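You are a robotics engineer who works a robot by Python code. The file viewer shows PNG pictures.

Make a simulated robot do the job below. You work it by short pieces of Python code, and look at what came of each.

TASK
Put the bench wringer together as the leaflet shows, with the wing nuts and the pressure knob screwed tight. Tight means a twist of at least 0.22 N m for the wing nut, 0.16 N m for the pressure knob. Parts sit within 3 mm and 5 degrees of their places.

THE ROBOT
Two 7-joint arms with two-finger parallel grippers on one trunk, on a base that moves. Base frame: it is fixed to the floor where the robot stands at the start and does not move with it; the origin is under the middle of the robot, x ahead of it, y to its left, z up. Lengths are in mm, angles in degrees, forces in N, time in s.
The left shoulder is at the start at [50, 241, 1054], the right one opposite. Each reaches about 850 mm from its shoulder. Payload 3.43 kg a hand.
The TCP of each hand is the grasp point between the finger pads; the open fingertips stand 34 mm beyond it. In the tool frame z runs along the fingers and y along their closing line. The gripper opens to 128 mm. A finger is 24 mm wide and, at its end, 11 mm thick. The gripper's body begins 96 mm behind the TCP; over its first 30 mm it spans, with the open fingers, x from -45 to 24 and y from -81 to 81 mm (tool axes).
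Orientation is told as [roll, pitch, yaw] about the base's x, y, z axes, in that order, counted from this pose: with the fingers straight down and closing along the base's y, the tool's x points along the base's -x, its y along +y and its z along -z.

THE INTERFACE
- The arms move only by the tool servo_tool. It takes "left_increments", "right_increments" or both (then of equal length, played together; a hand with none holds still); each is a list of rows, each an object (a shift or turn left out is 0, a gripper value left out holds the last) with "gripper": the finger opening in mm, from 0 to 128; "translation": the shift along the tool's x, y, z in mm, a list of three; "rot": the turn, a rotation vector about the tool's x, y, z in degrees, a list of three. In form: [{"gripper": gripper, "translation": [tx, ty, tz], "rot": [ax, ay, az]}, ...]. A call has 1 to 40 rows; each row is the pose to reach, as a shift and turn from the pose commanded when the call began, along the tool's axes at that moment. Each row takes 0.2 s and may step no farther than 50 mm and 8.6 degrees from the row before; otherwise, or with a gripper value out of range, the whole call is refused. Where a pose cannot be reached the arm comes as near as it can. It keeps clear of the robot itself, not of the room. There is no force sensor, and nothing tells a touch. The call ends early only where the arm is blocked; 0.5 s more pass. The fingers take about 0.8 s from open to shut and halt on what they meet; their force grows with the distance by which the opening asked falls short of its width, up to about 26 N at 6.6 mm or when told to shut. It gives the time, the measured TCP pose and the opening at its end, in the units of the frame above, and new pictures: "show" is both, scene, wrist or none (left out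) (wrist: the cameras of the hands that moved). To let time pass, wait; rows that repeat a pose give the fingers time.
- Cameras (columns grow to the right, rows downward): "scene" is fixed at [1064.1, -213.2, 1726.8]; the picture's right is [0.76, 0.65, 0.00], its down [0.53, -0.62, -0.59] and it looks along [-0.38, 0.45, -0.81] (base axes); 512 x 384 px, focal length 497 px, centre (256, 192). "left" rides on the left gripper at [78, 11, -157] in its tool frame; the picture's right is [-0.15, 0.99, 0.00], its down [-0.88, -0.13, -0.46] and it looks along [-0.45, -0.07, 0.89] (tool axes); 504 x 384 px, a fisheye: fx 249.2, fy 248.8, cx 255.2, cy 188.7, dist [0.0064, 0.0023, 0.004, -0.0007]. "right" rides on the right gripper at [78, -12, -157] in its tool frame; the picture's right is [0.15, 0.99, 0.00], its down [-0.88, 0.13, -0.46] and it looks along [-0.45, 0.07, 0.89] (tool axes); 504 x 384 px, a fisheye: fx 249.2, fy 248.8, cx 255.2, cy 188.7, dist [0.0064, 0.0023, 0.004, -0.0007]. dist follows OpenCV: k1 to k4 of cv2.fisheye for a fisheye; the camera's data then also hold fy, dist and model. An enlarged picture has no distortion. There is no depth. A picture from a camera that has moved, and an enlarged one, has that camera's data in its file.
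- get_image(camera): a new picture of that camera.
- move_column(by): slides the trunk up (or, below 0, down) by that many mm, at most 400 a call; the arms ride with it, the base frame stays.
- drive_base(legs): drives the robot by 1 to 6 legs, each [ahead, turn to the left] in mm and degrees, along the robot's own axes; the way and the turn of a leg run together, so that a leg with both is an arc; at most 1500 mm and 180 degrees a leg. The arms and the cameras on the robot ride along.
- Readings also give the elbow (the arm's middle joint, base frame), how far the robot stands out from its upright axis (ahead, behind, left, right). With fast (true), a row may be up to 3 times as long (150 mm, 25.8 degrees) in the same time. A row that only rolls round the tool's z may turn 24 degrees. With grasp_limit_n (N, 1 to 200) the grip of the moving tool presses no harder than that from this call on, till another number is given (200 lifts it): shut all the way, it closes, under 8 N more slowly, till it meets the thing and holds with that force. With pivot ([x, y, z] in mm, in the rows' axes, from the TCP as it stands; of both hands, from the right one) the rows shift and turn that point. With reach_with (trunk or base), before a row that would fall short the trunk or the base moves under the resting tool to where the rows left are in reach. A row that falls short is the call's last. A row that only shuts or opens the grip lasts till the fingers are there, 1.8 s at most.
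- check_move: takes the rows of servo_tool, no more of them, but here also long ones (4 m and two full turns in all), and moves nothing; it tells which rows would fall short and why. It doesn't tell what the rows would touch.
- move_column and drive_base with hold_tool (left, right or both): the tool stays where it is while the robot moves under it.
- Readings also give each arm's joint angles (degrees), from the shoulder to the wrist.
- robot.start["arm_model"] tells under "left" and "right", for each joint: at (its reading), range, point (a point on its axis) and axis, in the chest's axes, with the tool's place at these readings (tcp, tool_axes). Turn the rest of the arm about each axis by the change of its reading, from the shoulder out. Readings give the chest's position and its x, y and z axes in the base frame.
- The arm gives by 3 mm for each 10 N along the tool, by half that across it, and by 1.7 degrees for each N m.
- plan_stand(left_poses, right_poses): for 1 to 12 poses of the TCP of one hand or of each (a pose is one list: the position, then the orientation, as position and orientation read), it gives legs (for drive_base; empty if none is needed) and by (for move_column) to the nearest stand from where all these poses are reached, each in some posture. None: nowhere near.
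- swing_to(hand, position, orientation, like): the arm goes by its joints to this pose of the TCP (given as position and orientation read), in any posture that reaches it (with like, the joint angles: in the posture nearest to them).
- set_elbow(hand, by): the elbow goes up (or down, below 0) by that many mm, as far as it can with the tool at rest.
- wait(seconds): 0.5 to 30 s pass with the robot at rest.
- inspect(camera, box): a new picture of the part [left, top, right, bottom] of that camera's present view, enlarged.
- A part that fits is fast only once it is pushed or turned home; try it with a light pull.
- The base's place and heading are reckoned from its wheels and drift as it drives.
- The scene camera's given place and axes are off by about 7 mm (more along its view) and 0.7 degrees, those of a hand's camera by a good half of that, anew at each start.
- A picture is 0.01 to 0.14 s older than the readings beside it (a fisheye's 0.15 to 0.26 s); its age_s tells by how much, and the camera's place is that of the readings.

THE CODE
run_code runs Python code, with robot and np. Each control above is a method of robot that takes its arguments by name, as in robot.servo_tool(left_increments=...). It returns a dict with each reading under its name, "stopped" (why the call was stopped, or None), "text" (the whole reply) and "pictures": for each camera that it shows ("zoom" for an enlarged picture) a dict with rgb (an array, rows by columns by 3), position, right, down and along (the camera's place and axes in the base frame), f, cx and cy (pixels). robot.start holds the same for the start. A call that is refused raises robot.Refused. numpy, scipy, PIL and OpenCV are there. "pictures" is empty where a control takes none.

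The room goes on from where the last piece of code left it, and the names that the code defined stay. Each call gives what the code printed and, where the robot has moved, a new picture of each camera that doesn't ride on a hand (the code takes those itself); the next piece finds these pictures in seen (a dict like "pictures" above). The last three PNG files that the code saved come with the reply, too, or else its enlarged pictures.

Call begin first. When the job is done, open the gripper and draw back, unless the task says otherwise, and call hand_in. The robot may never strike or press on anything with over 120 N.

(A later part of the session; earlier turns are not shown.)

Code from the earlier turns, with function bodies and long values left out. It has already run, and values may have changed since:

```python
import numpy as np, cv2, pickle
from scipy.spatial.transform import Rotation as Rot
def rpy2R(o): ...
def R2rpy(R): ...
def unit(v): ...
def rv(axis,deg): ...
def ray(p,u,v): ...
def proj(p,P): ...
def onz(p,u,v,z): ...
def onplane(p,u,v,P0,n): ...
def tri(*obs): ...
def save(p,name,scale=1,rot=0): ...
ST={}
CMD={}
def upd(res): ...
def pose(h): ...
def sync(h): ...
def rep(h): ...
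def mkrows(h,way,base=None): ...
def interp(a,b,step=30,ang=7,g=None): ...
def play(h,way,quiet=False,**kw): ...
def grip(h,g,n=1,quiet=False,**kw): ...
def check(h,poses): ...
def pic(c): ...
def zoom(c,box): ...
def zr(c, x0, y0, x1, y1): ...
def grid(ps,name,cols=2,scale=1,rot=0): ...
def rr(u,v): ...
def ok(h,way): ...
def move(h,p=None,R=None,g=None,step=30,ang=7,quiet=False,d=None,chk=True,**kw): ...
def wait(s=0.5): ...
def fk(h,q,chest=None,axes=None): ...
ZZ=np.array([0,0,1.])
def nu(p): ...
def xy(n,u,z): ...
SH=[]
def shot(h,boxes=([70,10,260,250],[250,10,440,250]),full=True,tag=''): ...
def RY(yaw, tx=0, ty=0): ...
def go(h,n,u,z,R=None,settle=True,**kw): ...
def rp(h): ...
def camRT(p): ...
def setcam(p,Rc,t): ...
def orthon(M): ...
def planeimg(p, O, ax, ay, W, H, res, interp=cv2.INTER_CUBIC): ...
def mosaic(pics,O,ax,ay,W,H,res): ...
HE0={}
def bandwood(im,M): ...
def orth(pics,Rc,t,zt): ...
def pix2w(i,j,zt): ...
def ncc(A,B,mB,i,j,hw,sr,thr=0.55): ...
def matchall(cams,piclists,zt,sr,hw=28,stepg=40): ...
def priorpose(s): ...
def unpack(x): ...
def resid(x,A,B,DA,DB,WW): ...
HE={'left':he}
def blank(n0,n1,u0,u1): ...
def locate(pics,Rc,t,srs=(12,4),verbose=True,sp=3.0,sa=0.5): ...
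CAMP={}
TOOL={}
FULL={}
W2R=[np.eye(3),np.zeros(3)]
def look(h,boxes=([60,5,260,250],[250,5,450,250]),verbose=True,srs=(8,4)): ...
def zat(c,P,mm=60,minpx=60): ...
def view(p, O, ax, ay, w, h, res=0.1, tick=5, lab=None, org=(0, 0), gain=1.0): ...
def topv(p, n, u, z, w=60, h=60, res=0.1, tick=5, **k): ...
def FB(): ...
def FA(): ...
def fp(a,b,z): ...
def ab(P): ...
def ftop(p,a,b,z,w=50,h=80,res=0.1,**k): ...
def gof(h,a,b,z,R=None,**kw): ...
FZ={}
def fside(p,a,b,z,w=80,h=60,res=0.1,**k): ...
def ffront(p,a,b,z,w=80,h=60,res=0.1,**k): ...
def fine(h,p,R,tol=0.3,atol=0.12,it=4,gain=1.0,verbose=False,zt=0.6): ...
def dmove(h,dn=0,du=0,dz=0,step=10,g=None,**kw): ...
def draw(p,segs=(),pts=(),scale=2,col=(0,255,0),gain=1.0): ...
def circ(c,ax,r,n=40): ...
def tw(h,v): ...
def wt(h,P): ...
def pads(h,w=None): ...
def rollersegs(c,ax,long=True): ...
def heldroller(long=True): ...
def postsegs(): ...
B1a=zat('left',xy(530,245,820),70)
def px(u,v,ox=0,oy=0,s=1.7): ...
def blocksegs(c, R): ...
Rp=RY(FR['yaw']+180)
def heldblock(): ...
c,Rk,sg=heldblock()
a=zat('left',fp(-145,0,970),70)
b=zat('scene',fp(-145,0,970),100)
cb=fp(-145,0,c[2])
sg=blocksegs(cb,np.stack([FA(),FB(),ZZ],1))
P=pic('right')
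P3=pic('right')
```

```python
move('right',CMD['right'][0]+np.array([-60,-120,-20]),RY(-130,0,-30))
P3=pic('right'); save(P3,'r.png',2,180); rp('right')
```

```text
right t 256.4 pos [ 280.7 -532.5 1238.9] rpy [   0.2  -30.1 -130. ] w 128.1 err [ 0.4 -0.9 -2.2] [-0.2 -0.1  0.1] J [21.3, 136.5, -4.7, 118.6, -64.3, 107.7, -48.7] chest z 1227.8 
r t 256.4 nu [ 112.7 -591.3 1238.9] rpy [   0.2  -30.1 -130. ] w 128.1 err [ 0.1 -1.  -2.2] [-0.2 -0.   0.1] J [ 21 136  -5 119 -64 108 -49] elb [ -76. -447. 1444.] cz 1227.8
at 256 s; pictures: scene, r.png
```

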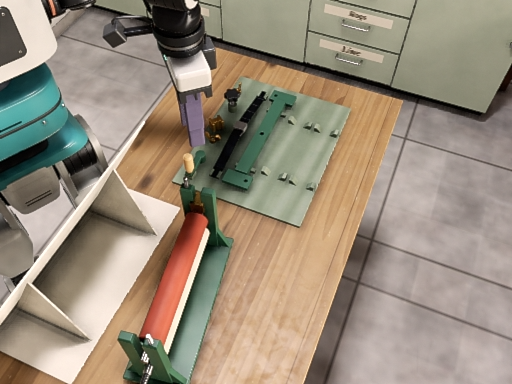

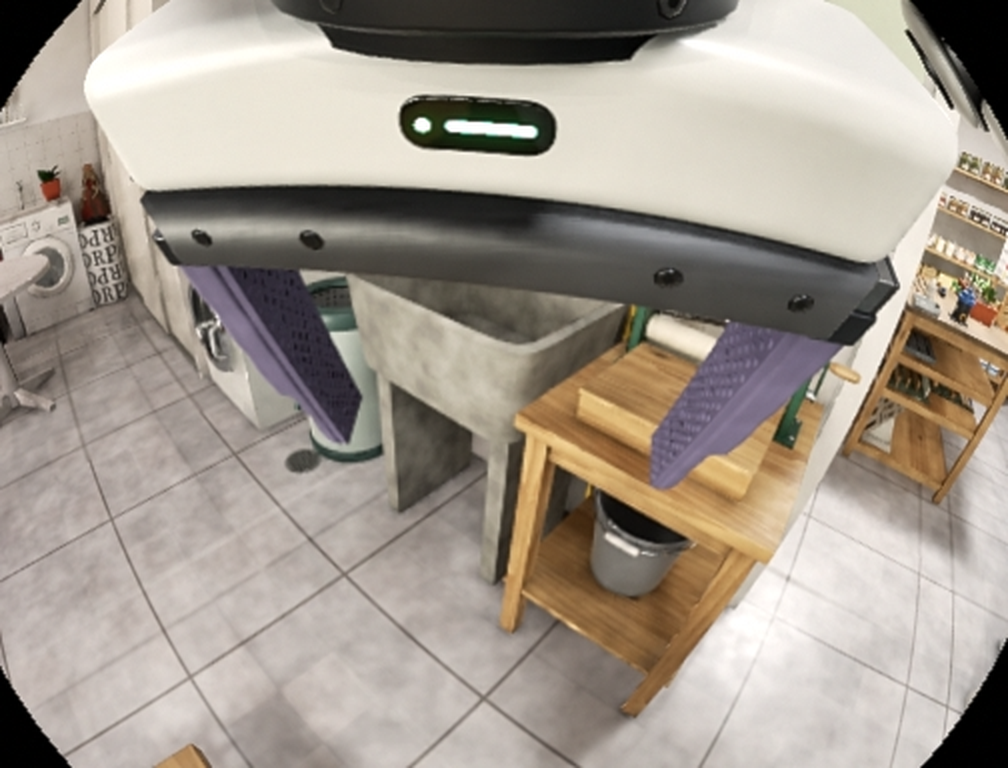

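```python
A=np.array(ST['chest axes']).T; c=np.array(ST['chest position'])
p=c+A@np.array([342,-160,22])
r_=upd(robot.swing_to(hand='right',position=[float(v) for v in p],orientation=[0,0,-12],like=[115.5,35.5,-70.4,105.4,-57.9,115.2,-99.1])); sync('right'); rp('right'); print(ST['stands out'])
r_=upd(robot.drive_base(legs=[[-130,0],[0,-52],[247,0],[0,52],[75,0]])); print(r_['text']); sync('left'); sync('right')
print(nu([*ST['robot x, y, heading'][:2],0]))
P=pic('right'); save(P,'r.png',2,180)
```

```text
r t 260.4 nu [ 377.1 -360.1 1248.7] rpy [  0.    0.2 -12.3] w 128.1 err [0. 0. 0.] [0. 0. 0.] J [ 120   39  -76  106  -56  113 -102] elb [ 183. -552. 1356.] cz 1228.0
[488.0, 280.0, 537.0, 487.0]
clock: 268.7
left_position: [682.8, -49.7, 1159.4]
left_orientation: [-0.1, -0.1, 60.4]
left_gripper_width: 40.0
left_joint angles: [110.9, 52.0, -85.6, 104.4, -71.8, 106.5, -52.6]
left_elbow: [554.4, 206.3, 1304.0]
right_position: [526.5, -436.4, 1249.3]
right_orientation: [0.0, 0.0, -11.3]
right_gripper_width: 128.1
right_joint angles: [119.4, 39.1, -75.2, 106.3, -56.1, 113.1, -102.6]
right_elbow: [403.9, -678.2, 1356.4]
trunk travel left (down, up): [-400.0, 1.0]
robot x, y, heading: [222.0, -207.8, -11.5]
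stands out: [489.0, 280.0, 537.0, 487.0]
chest position: [224.0, -211.3, 1228.2]
chest axes: [[0.9803, -0.1976, -0.0006], [0.1976, 0.9803, 0.0], [0.0006, -0.0001, 1.0]]
[ 151.54 -263.63    0.  ]
at 269 s; pictures: scene, r.png
```

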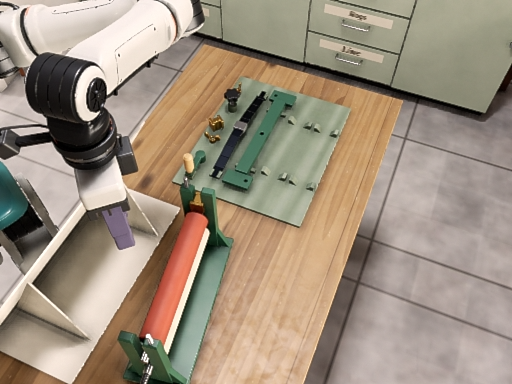

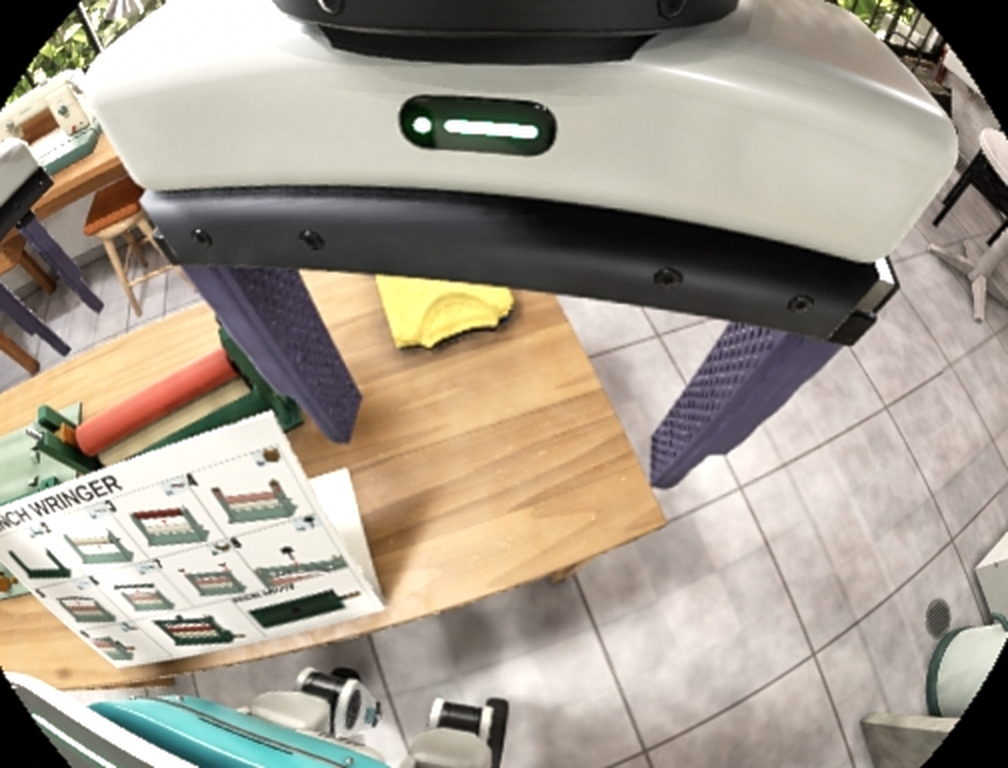

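```python
lib11=r'''
def r2w(p): return W2R[0]@np.array(p,float)+W2R[1]
def pose(h): return r2w(ST[h+'_position']), W2R[0]@rpy2R(ST[h+'_orientation'])
def priorpose(s):
    Rh,th=HE0[s['h']]; Rc,t=camRT(s['full']); R2=W2R[0]@orthon(Rc)@Rh.T; p2=r2w(t)-R2@th
    p,R=s['read']
    return (p+p2)/2, Rot.from_matrix([R,R2]).mean().as_matrix()
def look(h,boxes=([60,5,260,250],[250,5,450,250]),verbose=True,srs=(8,4),sp=1.0,sa=0.15):
    s=shot(h,boxes,full=True); p,R=priorpose(s); s['prior']=(p,R)
    Rh,th=HE[h]; Rc,t,n=locate(s['pics'],R@Rh,p+R@th,srs=srs,verbose=verbose,sp=sp,sa=sa)
    Rt=Rc@Rh.T; pt=t-Rt@th
    s['cam']=(Rc,t); s['tool']=(pt,Rt); s['cp']=[setcam(q,Rc,t) for q in s['pics']]; s['cf']=setcam(s['full'],Rc,t)
    CAMP[h]=(Rc,t); TOOL[h]=(pt,Rt); FULL[h]=s['cf']
    if verbose: print('  TOOL',h,nu(pt),R2rpy(Rt),'minus cmd',nu(pt-CMD[h][0]),nu(Rot.from_matrix(Rt@CMD[h][1].T).as_rotvec(degrees=True)))
    return s
def dmove(h,dn=0,du=0,dz=0,step=10,g=None,**kw):
    move(h,CMD[h][0]+xy(dn,du,dz),step=step,g=g,quiet=True,**kw); wait(0.5); rp(h)
def rp(h):
    p,R=pose(h); pc,Rc=CMD[h]
    print(h[0],'t',ST['clock'],'nu',nu(p).round(1),'rpy',R2rpy(R).round(1),'w',ST[h+'_gripper_width'],'err',nu(p-pc).round(1),nu(Rot.from_matrix(R@Rc.T).as_rotvec(degrees=True)).round(1),'J',np.round(ST[h+'_joint angles']).astype(int),'elb',nu(r2w(ST[h+'_elbow'])).round(),'cz',ST['chest position'][2])
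def rep(h): rp(h)
def refit(shots,hands=('left','right')):
    # planar correction from prior (readings) to located poses; also moves CMD with it
    dy=np.mean([Rot.from_matrix(s['tool'][1]@s['prior'][1].T).as_rotvec(degrees=True)[2] for s in shots]); A=rv(ZZ,dy)
    b=np.mean([s['tool'][0]-A@s['prior'][0] for s in shots],0); b[2]=0
    W2R[0],W2R[1]=A@W2R[0],A@W2R[1]+b
    for h in hands: CMD[h]=(A@CMD[h][0]+b,A@CMD[h][1])
    print('refit yaw',round(dy,2),'total b',W2R[1])
def fixcmd(h,shots):
    e=np.mean([s['tool'][0]-s['cmd'][0] for s in shots],0); r=Rot.from_matrix([s['tool'][1]@s['cmd'][1].T for s in shots]).mean()
    CMD[h]=(CMD[h][0]+e,r.as_matrix()@CMD[h][1]); print('cmd fix',nu(e),nu(r.as_rotvec(degrees=True)))
'''
open('lib11.py','w').write(lib11); exec(lib11)
grip('left',128)
s=look('left',srs=(30,8,4),sp=15,sa=1.5); refit([s]); rp('left')
ss=[]
gof('left',67,11,1110,RY(116.4)); s=look('left'); ss.append(s); FZ['R1']=zat('left',fp(145,0,1000),100)
gof('left',-70,11,1110,RY(116.4)); s=look('left'); ss.append(s)
gof('left',-145,-78,1110,RY(206.4)); s=look('left'); ss.append(s); FZ['L1']=zat('left',fp(-145,0,1000),100)
refit(ss,hands=('right',)); fixcmd('left',ss)
grid([ftop(FZ['L1'],-145,0,1000,res=0.08),ftop(FZ['R1'],145,0,1000,res=0.08)],'a.png')
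```

```text
l t 270.1 nu [ 638.5 -247.1 1159.6] rpy [-0.1 -0.1 60.4] w 128.1 err [0.  0.1 0.2] [0. 0. 0.] J [111  52 -86 104 -72 106 -53] elb [ 590.   35. 1304.] cz 1228.2
  located n=522 res=0.31 shift [-3.27 -0.06  0.07] [-0.01  0.02  0.29] sd 0.07 0.007
  TOOL left [ 635.32 -246.67 1159.73] [-0.07  0.02 60.7 ] minus cmd [-3.11  0.49  0.33] [-0.06  0.1   0.3 ]
refit yaw 0.29 total b [-3.7  -4.22  0.  ]
l t 270.1 nu [ 634.9 -246.8 1159.6] rpy [-0.1 -0.1 60.7] w 128.1 err [0.  0.1 0.2] [0. 0. 0.] J [111  52 -86 104 -72 106 -53] elb [ 586.   35. 1304.] cz 1228.2
l t 272.5 nu [ 691.4 -265.6 1110.8] rpy [  0.   -0.1 116.4] w 128.1 err [0.6 0.6 0.8] [ 0.1  0.  -0. ] J [108  48 -93  94 -77  99  -6] elb [ 598.   13. 1295.] cz 1228.0
  located n=420 res=0.23 shift [-0.79 -0.08 -0.04] [-0.01 -0.02 -0.02] sd 0.06 0.006
  TOOL left [ 690.17 -265.98 1110.87] [ -0.01  -0.02 116.33] minus cmd [-0.68  0.2   0.87] [ 0.02 -0.01 -0.07]
l t 274.5 nu [ 670.  -131.3 1107.5] rpy [  0.    0.  116.3] w 128.1 err [ 1.5 -0.3 -2.5] [ 0.  -0.  -0.1] J [109  72 -91 109 -78 105 -14] elb [ 537.  125. 1266.] cz 1228.0
  located n=251 res=0.22 shift [-1.71  0.32  0.81] [-0.04 -0.01  0.01] sd 0.1 0.01
  TOOL left [ 668.32 -131.46 1108.36] [ -0.01   0.   116.26] minus cmd [-0.15 -0.44 -1.64] [ 0.   -0.01 -0.14]
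l t 278.0 nu [ 569.7  -72.1 1110.1] rpy [   0.1    0.  -153.6] w 128.1 err [ 1.3 -0.5  0.1] [-0.1 -0.  -0. ] J [111  91 -84 131 -72 110  81] elb [ 464.  187. 1237.] cz 1230.8
  located n=572 res=0.22 shift [-0.96  1.01  0.71] [-0.06  0.    0.04] sd 0.04 0.004
  TOOL left [ 568.78  -71.37 1110.91] [   0.15    0.02 -153.56] minus cmd [0.37 0.19 0.91] [-0.14 -0.04  0.04]
refit yaw 0.01 total b [-4.85 -4.36  0.  ]
cmd fix [-0.15 -0.02  0.05] [-0.04 -0.02 -0.06]
at 278 s; pictures: scene, a.png
```

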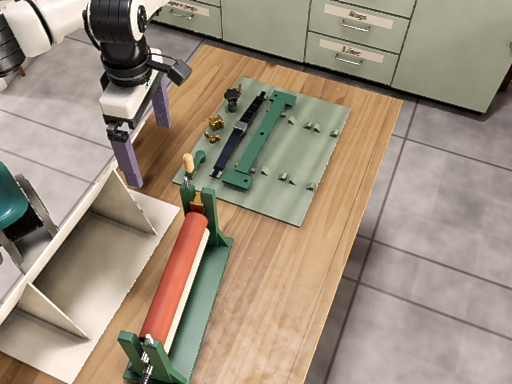

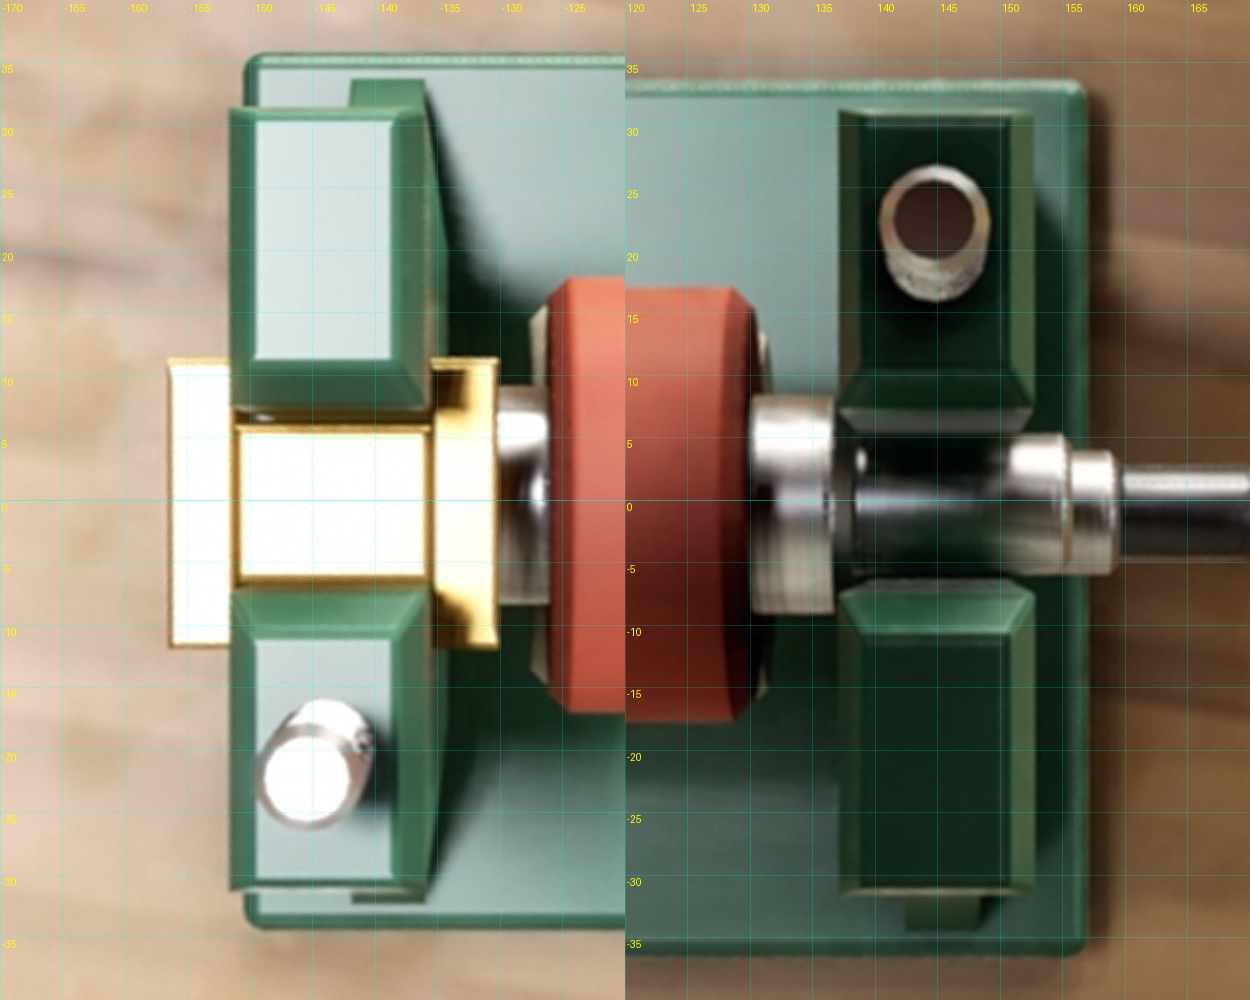

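```python
AL,AR=-144.3,144.9
def postsegs():
    sg=[]
    for a in(AL,AR):
        for sb in(1,-1):
            sg.append((np.array([fp(a+da,sb*b,1000) for da,b in[(-5.5,11),(5.5,11),(5.5,30.7),(-5.5,30.7),(-5.5,11)]]),(255,255,0)))
    return sg
def clear(h):
    pts=np.array([r2w(p) for p in fk(h,ST[h+'_joint angles'])[2]])
    S=np.concatenate([np.linspace(pts[1],pts[3],20),np.linspace(pts[3],pts[5],20),np.linspace(pts[5],pts[6],5)])
    Lf=np.array([xy(361+(512-361)*t,u,803+260*t) for t in np.linspace(0,1,20) for u in np.linspace(-426,-3,40)])
    return np.linalg.norm(S[:,None]-Lf[None],axis=2).min().round()
Rb=RY(157.9); cb=xy(526.9,247.85,840.8); Rk=rv(ZZ,17+50.9)
go('left',600,150,1110,Rb); print(clear('left'))
go('left',526.9,247.85,960,Rb,g=42); print(clear('left'))
go('left',526.9,247.85,895,Rb); print(clear('left'))
s=look('left')
a=zat('left',cb,100); save(draw(a,pads('left')+blocksegs(cb,Rk),scale=2),'a.png')
print(wt('left',cb))
```

```text
l t 280.5 nu [ 599.   149.6 1109.3] rpy [ -0.1   0.  157.9] w 128.1 err [-1.  -0.4 -0.7] [ 0.1 -0.1 -0. ] J [ 85 118 -66 109 -81 108 -18] elb [ 325.  231. 1250.] cz 1232.4
267.0
l t 282.8 nu [525.5 247.9 960.2] rpy [  0.2  -0.1 158. ] w 41.8 err [-1.4  0.   0.2] [-0.1  0.2  0.1] J [ 79 135 -94 106 -86  77 -41] elb [ 236.  223. 1262.] cz 1225.2
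264.0
l t 284.3 nu [525.4 248.1 895.4] rpy [  0.2   0.  157.9] w 41.8 err [-1.5  0.3  0.4] [-0.2  0.1 -0. ] J [  81  132 -106  104  -89   67  -39] elb [ 252.  224. 1248.] cz 1223.4
252.0
  located n=107 res=0.20 shift [ 1.52 -0.01 -0.07] [-0.07  0.1   0.05] sd 0.08 0.017
  TOOL left [527.41 246.89 895.46] [  0.32  -0.09 158.02] minus cmd [ 0.51 -0.96  0.46] [-0.19  0.28  0.12]
[-0.91 -0.73 54.66]
at 284 s; pictures: scene, a.png
```

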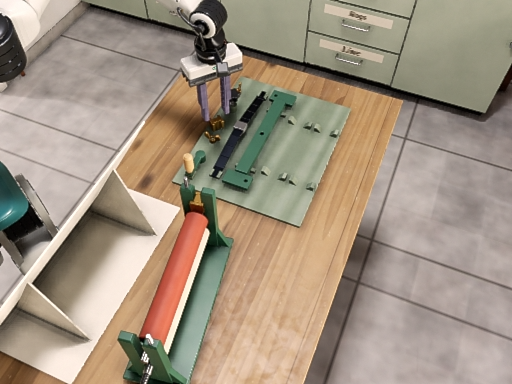

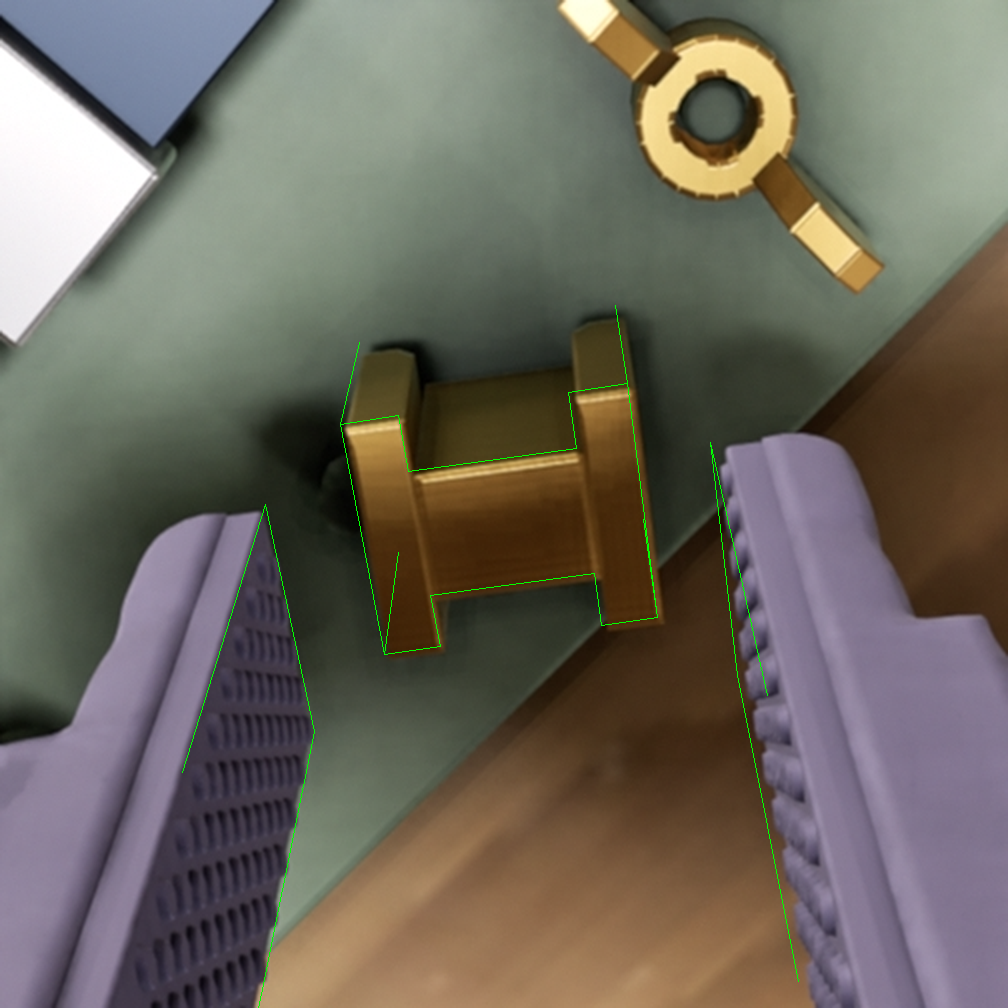

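```python
X,e=tri((B1a,*px(649,1347,0,856)),(a,*px(352,492,0,0,2))); print(nu(X),e)
sh=[SH[i] for i in (3,4,9)]
ims=[]
for s_ in sh: ims.append(topv(s_['cp'],533,262,815,50,50,0.1))
grid(ims,'a.png',3)
```

```text
[535.67 265.28 812.9 ] [0.5, 0.5]
at 284 s; pictures: a.png
```

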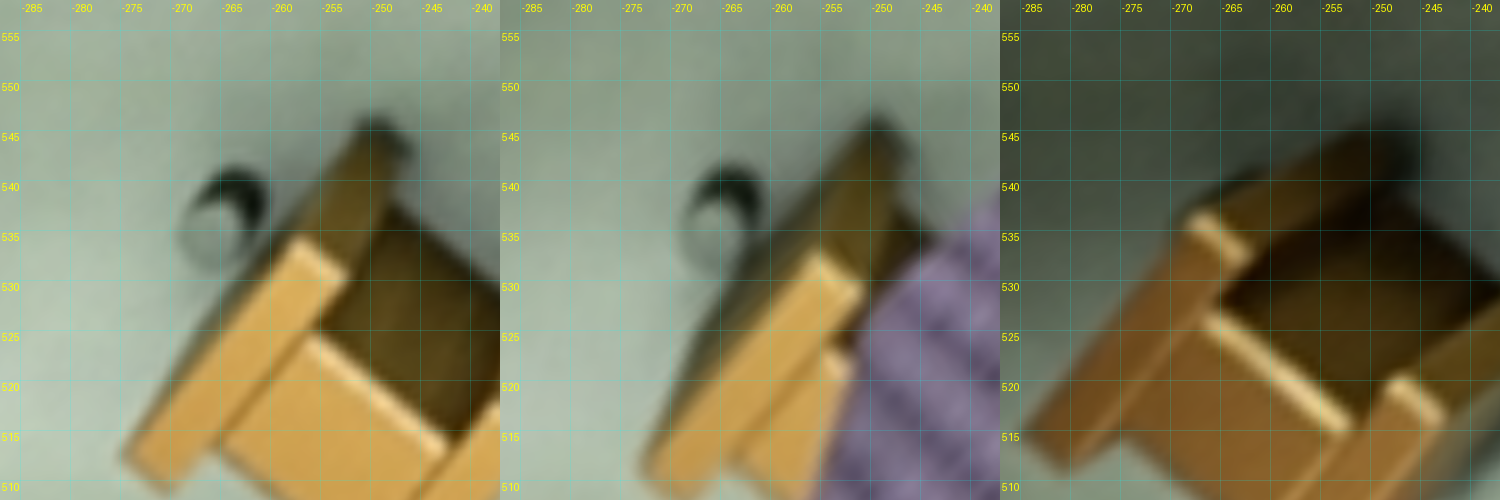

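```python
go('left',526.5,248.2,860,Rb,step=12)
s=look('left')
a=zat('left',cb,70); save(draw(a,pads('left')+blocksegs(cb,Rk),scale=1.6),'a.png')
print(wt('left',cb))
```

```text
l t 285.8 nu [525.4 249.2 860.3] rpy [  0.2   0.  157.9] w 41.8 err [-1.1  1.   0.3] [-0.2  0.1 -0. ] J [  82  129 -112  102  -91   61  -39] elb [ 265.  227. 1242.] cz 1223.4
  located n=93 res=0.17 shift [ 0.82 -0.34  0.44] [-0.03  0.06  0.04] sd 0.07 0.017
  TOOL left [526.54 248.17 860.05] [  0.33  -0.08 158.02] minus cmd [ 0.04 -0.03  0.05] [-0.2   0.27  0.12]
[ 0.51 -0.09 19.25]
at 286 s; pictures: scene, a.png
```

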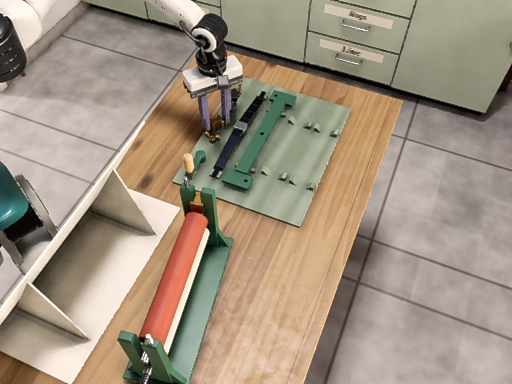

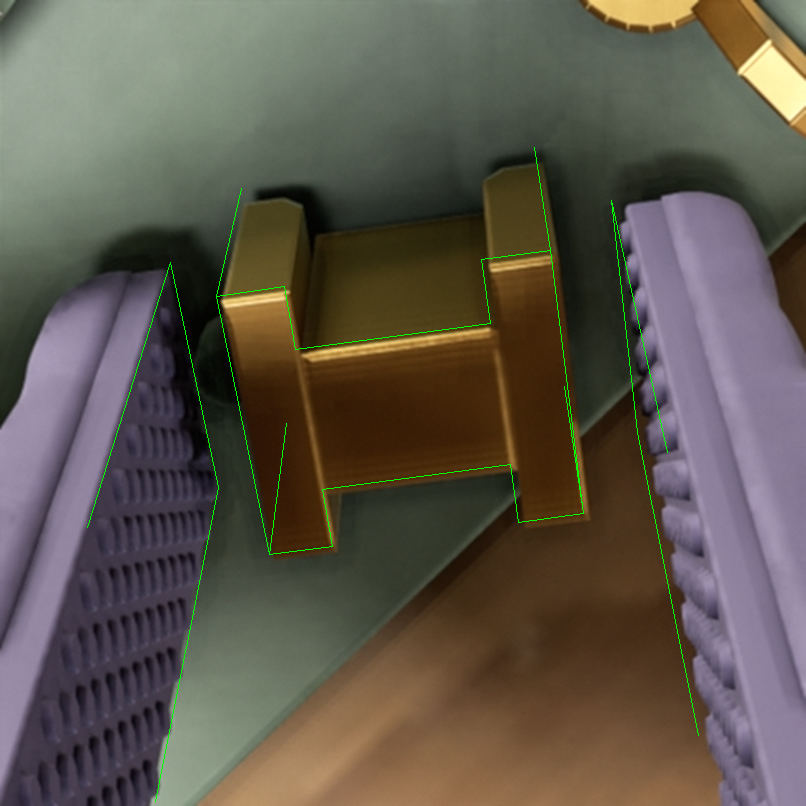

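```python
BL=dict(c=np.array([0.1,0.2,19.2]))
grip('left',0); wait(0.5)
dmove('left',dz=40,step=10)
go('left',600,200,1110,Rb,step=25)
go('left',700,0,1110,Rp)
gof('left',AR,0,1100,Rp); print(clear('left'))
gof('left',AR,0,1065,Rp,step=8)
s=look('left')
c,Rk,sg=heldblock(); print(ab(c))
a=zat('left',c-[0,0,20],70); b=zat('scene',c-[0,0,30],100)
grid([draw(a,sg+postsegs(),scale=1.9),draw(b,sg+postsegs(),scale=1.9)],'a.png')
```

```text
l t 286.7 nu [525.4 249.2 860.3] rpy [  0.2   0.  157.9] w 29.0 err [-1.1  1.   0.3] [-0.2  0.1 -0. ] J [  82  129 -112  102  -91   61  -39] elb [ 265.  227. 1242.] cz 1223.4
l t 288.9 nu [524.  248.2 898.9] rpy [  0.2   0.  157.9] w 29.0 err [-2.5  0.  -1.1] [-0.2  0.1 -0. ] J [  79  132 -103  105  -88   67  -40] elb [ 247.  224. 1249.] cz 1217.6
l t 291.9 nu [ 599.6  202.1 1109.3] rpy [  0.2   0.  157.9] w 29.0 err [-0.4  2.1 -0.7] [-0.2  0.1 -0. ] J [ 68 124 -58  99 -76 100 -31] elb [ 305.  225. 1288.] cz 1217.2
l t 294.7 nu [ 699.1    0.9 1107.5] rpy [   0.    -0.3 -153.4] w 29.0 err [-0.9  0.9 -2.5] [-0.   0.3  0.2] J [ 61  85 -36 100 -88 115  53] elb [ 488.  174. 1218.] cz 1222.5
l t 298.1 nu [ 692.6 -345.3 1098.7] rpy [   0.1   -0.1 -153.5] w 29.0 err [-0.1 -0.5 -1.3] [-0.1  0.1  0.1] J [ 98  34 -82  82 -84 104  87] elb [ 612.  -64. 1258.] cz 1217.7
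181.0
l t 300.1 nu [ 692.7 -344.7 1066.2] rpy [   0.1   -0.1 -153.5] w 29.0 err [-0.   0.1  1.2] [-0.1  0.1  0.1] J [ 95  35 -83  85 -86 101  88] elb [ 611.  -59. 1248.] cz 1217.7
  located n=633 res=0.24 shift [-0.28  1.15  0.03] [-0.05 -0.06 -0.04] sd 0.03 0.004
  TOOL left [ 692.73 -343.26 1066.19] [   0.17   -0.08 -153.56] minus cmd [0.01 1.57 1.19] [-0.18  0.05  0.04]
[ 143.61    0.34 1046.99]
at 300 s; pictures: scene, a.png
```

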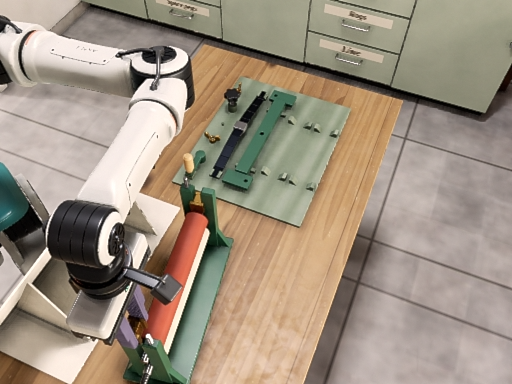

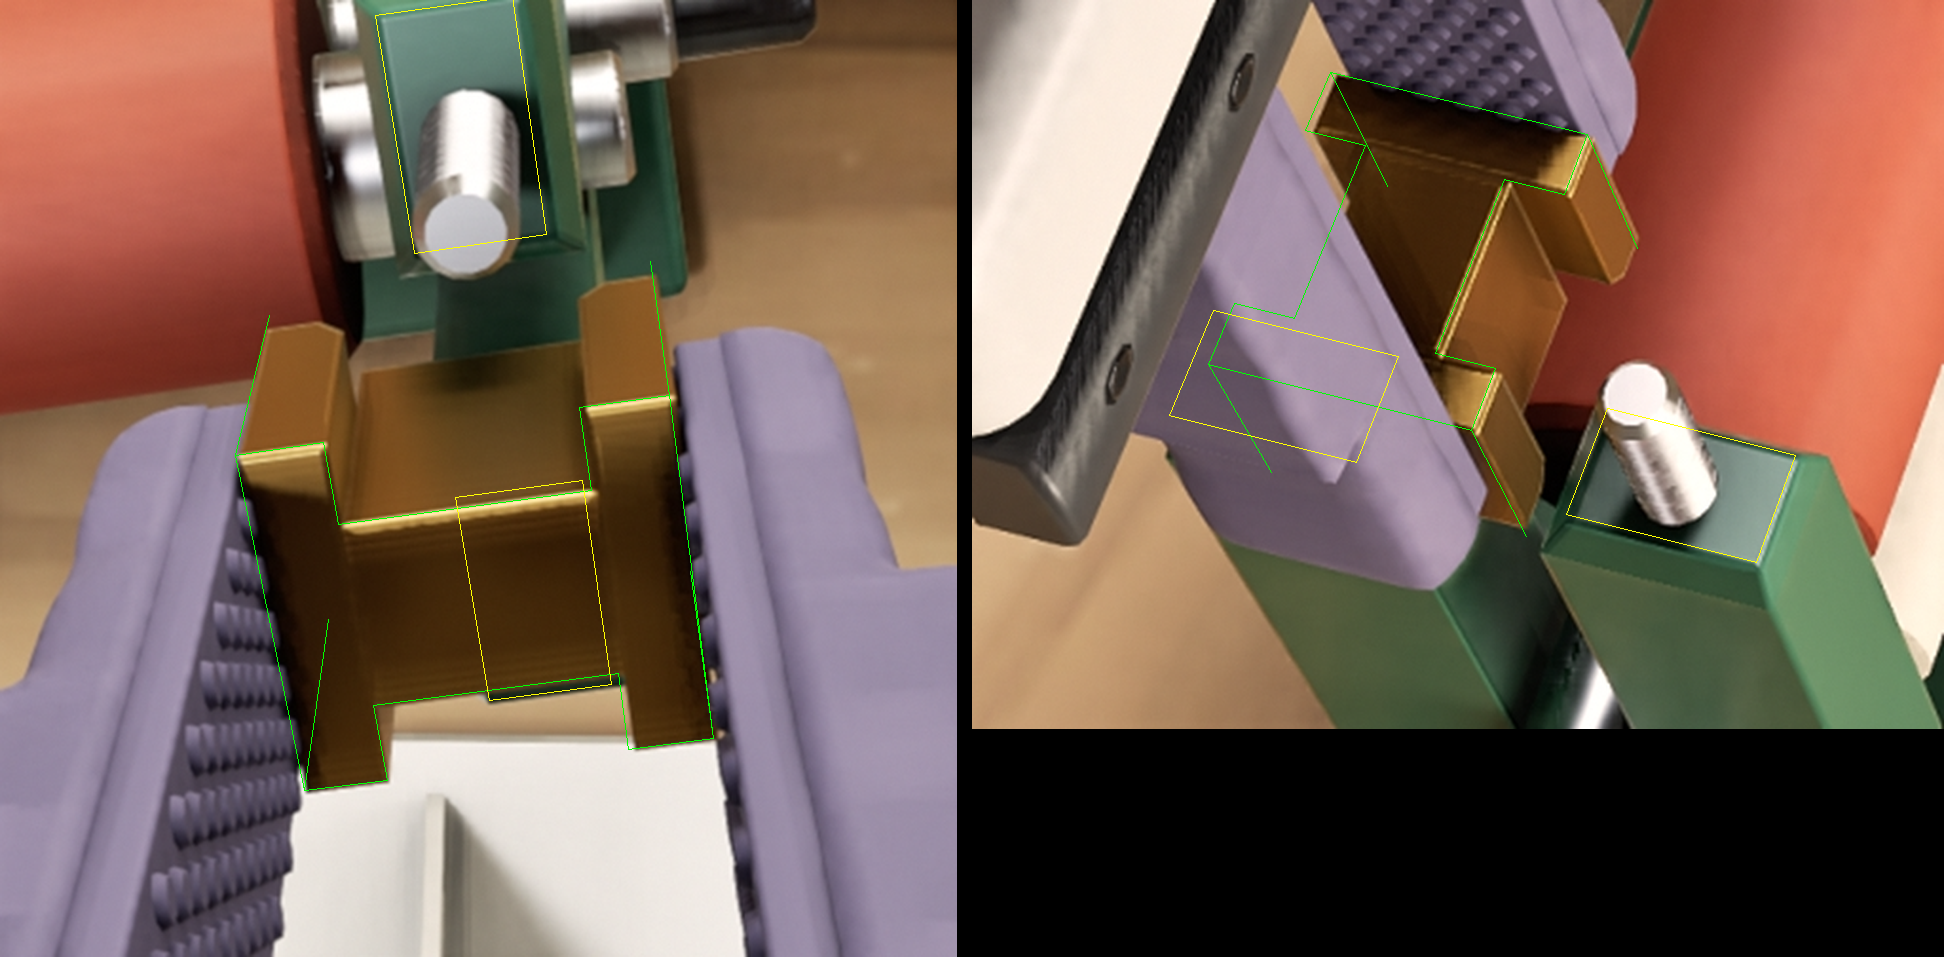

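```python
BL['c'][1]=0.35
a0=AR+0.6
gof('left',a0,-0.1,1054,Rp,step=4)
s=look('left'); c,Rk,sg=heldblock(); print(ab(c))
a0-=0.6*(ab(c)[0]-AR); b0=-0.1-0.6*ab(c)[1]
for z in (1038,1012,994,989):
    gof('left',a0,b0,z,Rp,step=4 if z>990 else 2)
    s=look('left'); c,Rk,sg=heldblock(); print(ab(c))
    if abs(TOOL['left'][0][2]-z)>2: print('held up'); break
a=zat('left',c-[0,0,20],70); b=zat('scene',c-[0,0,20],100)
grid([draw(a,sg+postsegs(),scale=1.9),draw(b,sg+postsegs(),scale=1.9)],'a.png')
```

```text
l t 301.4 nu [ 691.8 -344.8 1053.7] rpy [   0.1   -0.1 -153.6] w 29.0 err [-0.9  0.6 -0.3] [-0.1  0.1 -0. ] J [ 94  36 -83  86 -87  99  88] elb [ 615.  -60. 1239.] cz 1217.7
  located n=590 res=0.23 shift [0.07 0.32 0.89] [-0.09 -0.03  0.  ] sd 0.03 0.004
  TOOL left [ 692.22 -344.12 1054.88] [   0.17   -0.07 -153.59] minus cmd [-0.49  1.32  0.88] [-0.18  0.04  0.02]
[ 144.53   -0.29 1035.69]
l t 303.2 nu [ 692.8 -346.2 1038.4] rpy [   0.    -0.1 -153.6] w 29.0 err [-0.2 -0.5  0.4] [-0.   0.1 -0. ] J [ 93  36 -84  86 -88  98  88] elb [ 616.  -57. 1232.] cz 1217.7
  located n=545 res=0.23 shift [0.25 1.06 0.26] [-0.06 -0.02 -0.02] sd 0.03 0.004
  TOOL left [ 692.75 -345.12 1038.46] [   0.16   -0.08 -153.58] minus cmd [-0.17  0.51  0.46] [-0.17  0.05  0.02]
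[ 145.6     0.07 1019.26]
l t 305.8 nu [ 693.9 -345.7 1011.9] rpy [   0.    -0.1 -153.5] w 29.0 err [ 0.9 -0.  -0.1] [-0.   0.1  0.1] J [ 90  36 -85  87 -90  95  88] elb [ 616.  -54. 1220.] cz 1217.7
  located n=487 res=0.22 shift [-0.45  0.69  1.01] [-0.13 -0.07  0.02] sd 0.03 0.004
  TOOL left [ 692.53 -345.48 1012.67] [   0.15   -0.08 -153.56] minus cmd [-0.39  0.15  0.67] [-0.16  0.06  0.04]
[145.91  -0.21 993.47]
l t 307.6 nu [ 691.6 -346.1  995.3] rpy [   0.     0.  -153.5] w 29.0 err [-1.3 -0.5  1.3] [-0.  -0.   0.1] J [ 88  36 -85  87 -91  94  88] elb [ 613.  -54. 1215.] cz 1217.7
  located n=462 res=0.22 shift [0.94 0.51 0.06] [-0.08  0.03  0.01] sd 0.03 0.005
  TOOL left [ 692.19 -345.53  995.4 ] [   0.15   -0.02 -153.52] minus cmd [-0.74  0.1   1.4 ] [-0.15 -0.    0.08]
[145.9   -0.54 976.2 ]
l t 309.2 nu [ 691.7 -345.   990.1] rpy [   0.    -0.1 -153.6] w 29.0 err [-1.2  0.6  1.1] [-0.   0.1 -0. ] J [ 88  36 -86  87 -92  93  88] elb [ 614.  -55. 1212.] cz 1217.7
  located n=456 res=0.22 shift [-0.1   0.11  0.62] [-0.12 -0.03 -0.03] sd 0.03 0.005
  TOOL left [ 692.18 -344.84  990.4 ] [   0.15   -0.1  -153.58] minus cmd [-0.74  0.79  1.4 ] [-0.17  0.08  0.02]
[145.22  -0.46 971.2 ]
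at 309 s; pictures: scene, a.png
```

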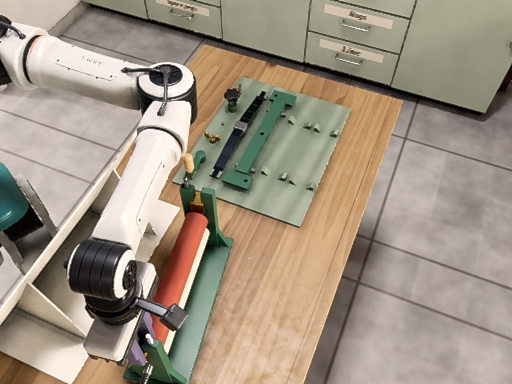

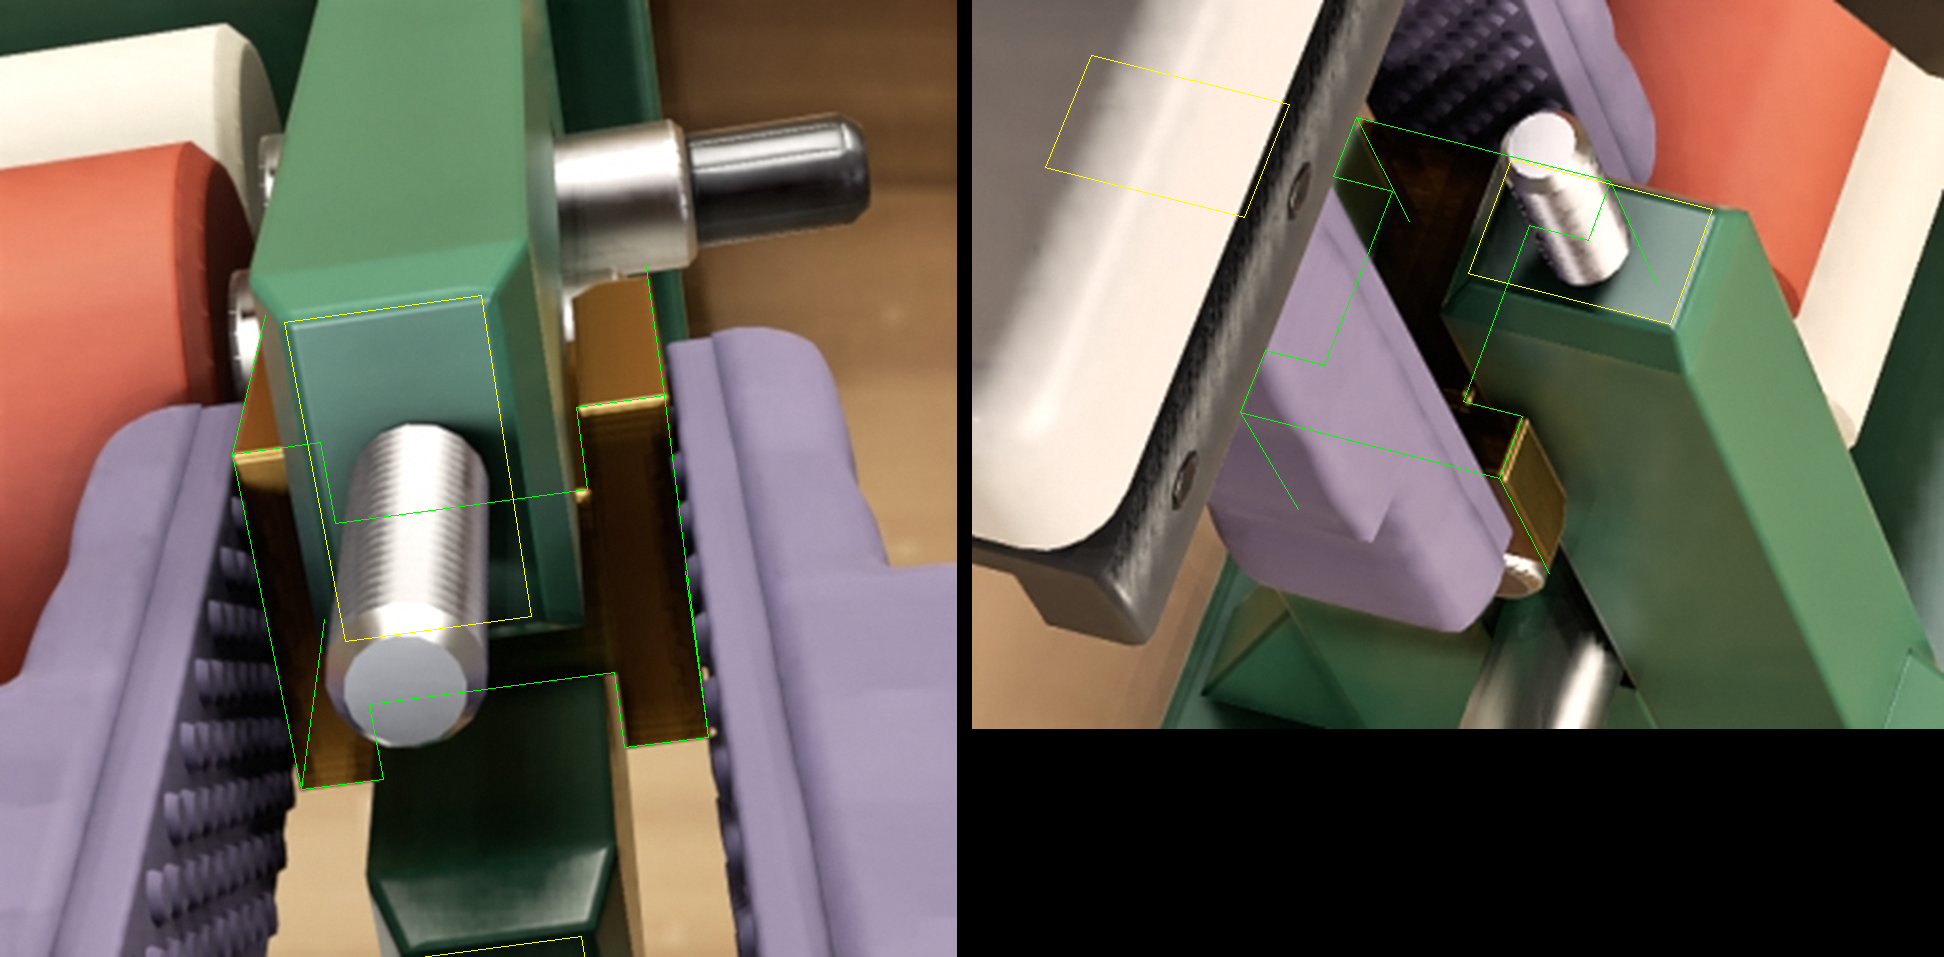

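```python
grip('left',40); wait(0.5)
gof('left',AR,0,1060,Rp,step=15)
s=look('left'); cb=fp(AR+0.3,0,970); sg=blocksegs(cb,np.stack([FA(),FB(),ZZ],1))
a=zat('left',cb,70); b=zat('scene',cb,100)
grid([draw(a,sg+postsegs(),scale=1.5),draw(b,sg+postsegs(),scale=1.5)],'a.png')
gof('left',AR,0,1110,Rp,step=25)
go('left',700,0,1110,RY(150),g=100)
go('left',625,195,1010,RY(107))
go('left',625,195,960,RY(107)); s=look('left'); SP={}
SP['r']=zat('left',xy(615,115,820),130); SP['m']=zat('left',xy(615,256,835),130)
go('left',625,400,960,RY(107)); s=look('left'); SP['l']=zat('left',xy(615,395,820),130); SP['m2']=zat('left',xy(615,256,835),130)
SP['sr']=zat('scene',xy(615,115,820),170); SP['sm']=zat('scene',xy(615,256,835),170)
grid([topv(SP[k],n,u,z,70,120,0.14,lab=k,gain=1.5) for k,n,u,z in [('l',625,395,818),('m2',625,256,835),('r',625,115,818)]],'b.png',3)
grid([topv(SP[k],n,u,z,70,120,0.14,lab=k,gain=1.5) for k,n,u,z in [('m',625,256,835),('sm',625,256,835),('sr',625,115,818)]],'c.png',3)
```

```text
l t 309.9 nu [ 691.8 -345.1  990.1] rpy [   0.1   -0.1 -153.6] w 39.9 err [-1.1  0.6  1.1] [-0.1  0.1 -0. ] J [ 88  36 -86  87 -92  93  88] elb [ 614.  -55. 1212.] cz 1217.8
l t 312.4 nu [ 691.6 -344.6 1060.7] rpy [   0.    -0.1 -153.6] w 39.9 err [-1.1  0.3  0.7] [-0.   0.1 -0. ] J [ 94  35 -82  85 -87 100  88] elb [ 614.  -62. 1240.] cz 1217.7
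  located n=598 res=0.24 shift [0.22 0.99 0.89] [-0.12 -0.03  0.02] sd 0.03 0.004
  TOOL left [ 692.13 -344.32 1061.55] [   0.17   -0.09 -153.58] minus cmd [-0.59  0.51  1.55] [-0.18  0.06  0.02]
l t 313.7 nu [ 691.9 -346.  1111.5] rpy [   0.    -0.1 -153.6] w 39.9 err [-0.8 -1.2  1.5] [-0.   0.1 -0. ] J [102  34 -84  82 -82 103  87] elb [ 611.  -66. 1277.] cz 1217.8
l t 317.0 nu [ 699.5   -0.8 1109.8] rpy [  0.1   0.  150. ] w 100.3 err [-0.5 -0.8 -0.2] [-0.1  0.1 -0. ] J [ 99  86 -76 100 -85 113  -4] elb [ 486.  177. 1227.] cz 1217.8
l t 319.5 nu [ 623.1  194.1 1009.4] rpy [  0.3   0.  107.1] w 100.3 err [-1.9 -0.9 -0.6] [-0.   0.3  0.1] J [ 97 117 -88 100 -92 100 -79] elb [ 327.  231. 1197.] cz 1212.8
l t 320.8 nu [621.5 193.4 961. ] rpy [  0.3   0.  107.1] w 100.3 err [-3.5 -1.6  1. ] [-0.   0.3  0.1] J [ 95 118 -95 101 -93  90 -79] elb [ 326.  230. 1198.] cz 1212.8
  located n=238 res=0.26 shift [ 1.51  0.26 -0.38] [ 0.06 -0.   -0.04] sd 0.06 0.007
  TOOL left [623.77 194.41 960.65] [  0.28  -0.12 107.09] minus cmd [-1.23 -0.59  0.65] [0.12 0.28 0.09]
l t 323.2 nu [623.8 399.6 961.4] rpy [  0.3   0.  107.1] w 100.3 err [-1.2 -0.4  1.4] [-0.   0.3  0.1] J [  93  108  -94   47  -90   89 -122] elb [ 382.  223. 1202.] cz 1207.4
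  located n=177 res=0.25 shift [ 0.3  -0.75 -0.49] [ 0.05 -0.03 -0.03] sd 0.06 0.008
  TOOL left [623.54 398.79 960.75] [  0.28  -0.12 107.08] minus cmd [-1.46 -1.21  0.75] [0.12 0.28 0.08]
at 323 s; pictures: scene, a.png, b.png, c.png
```

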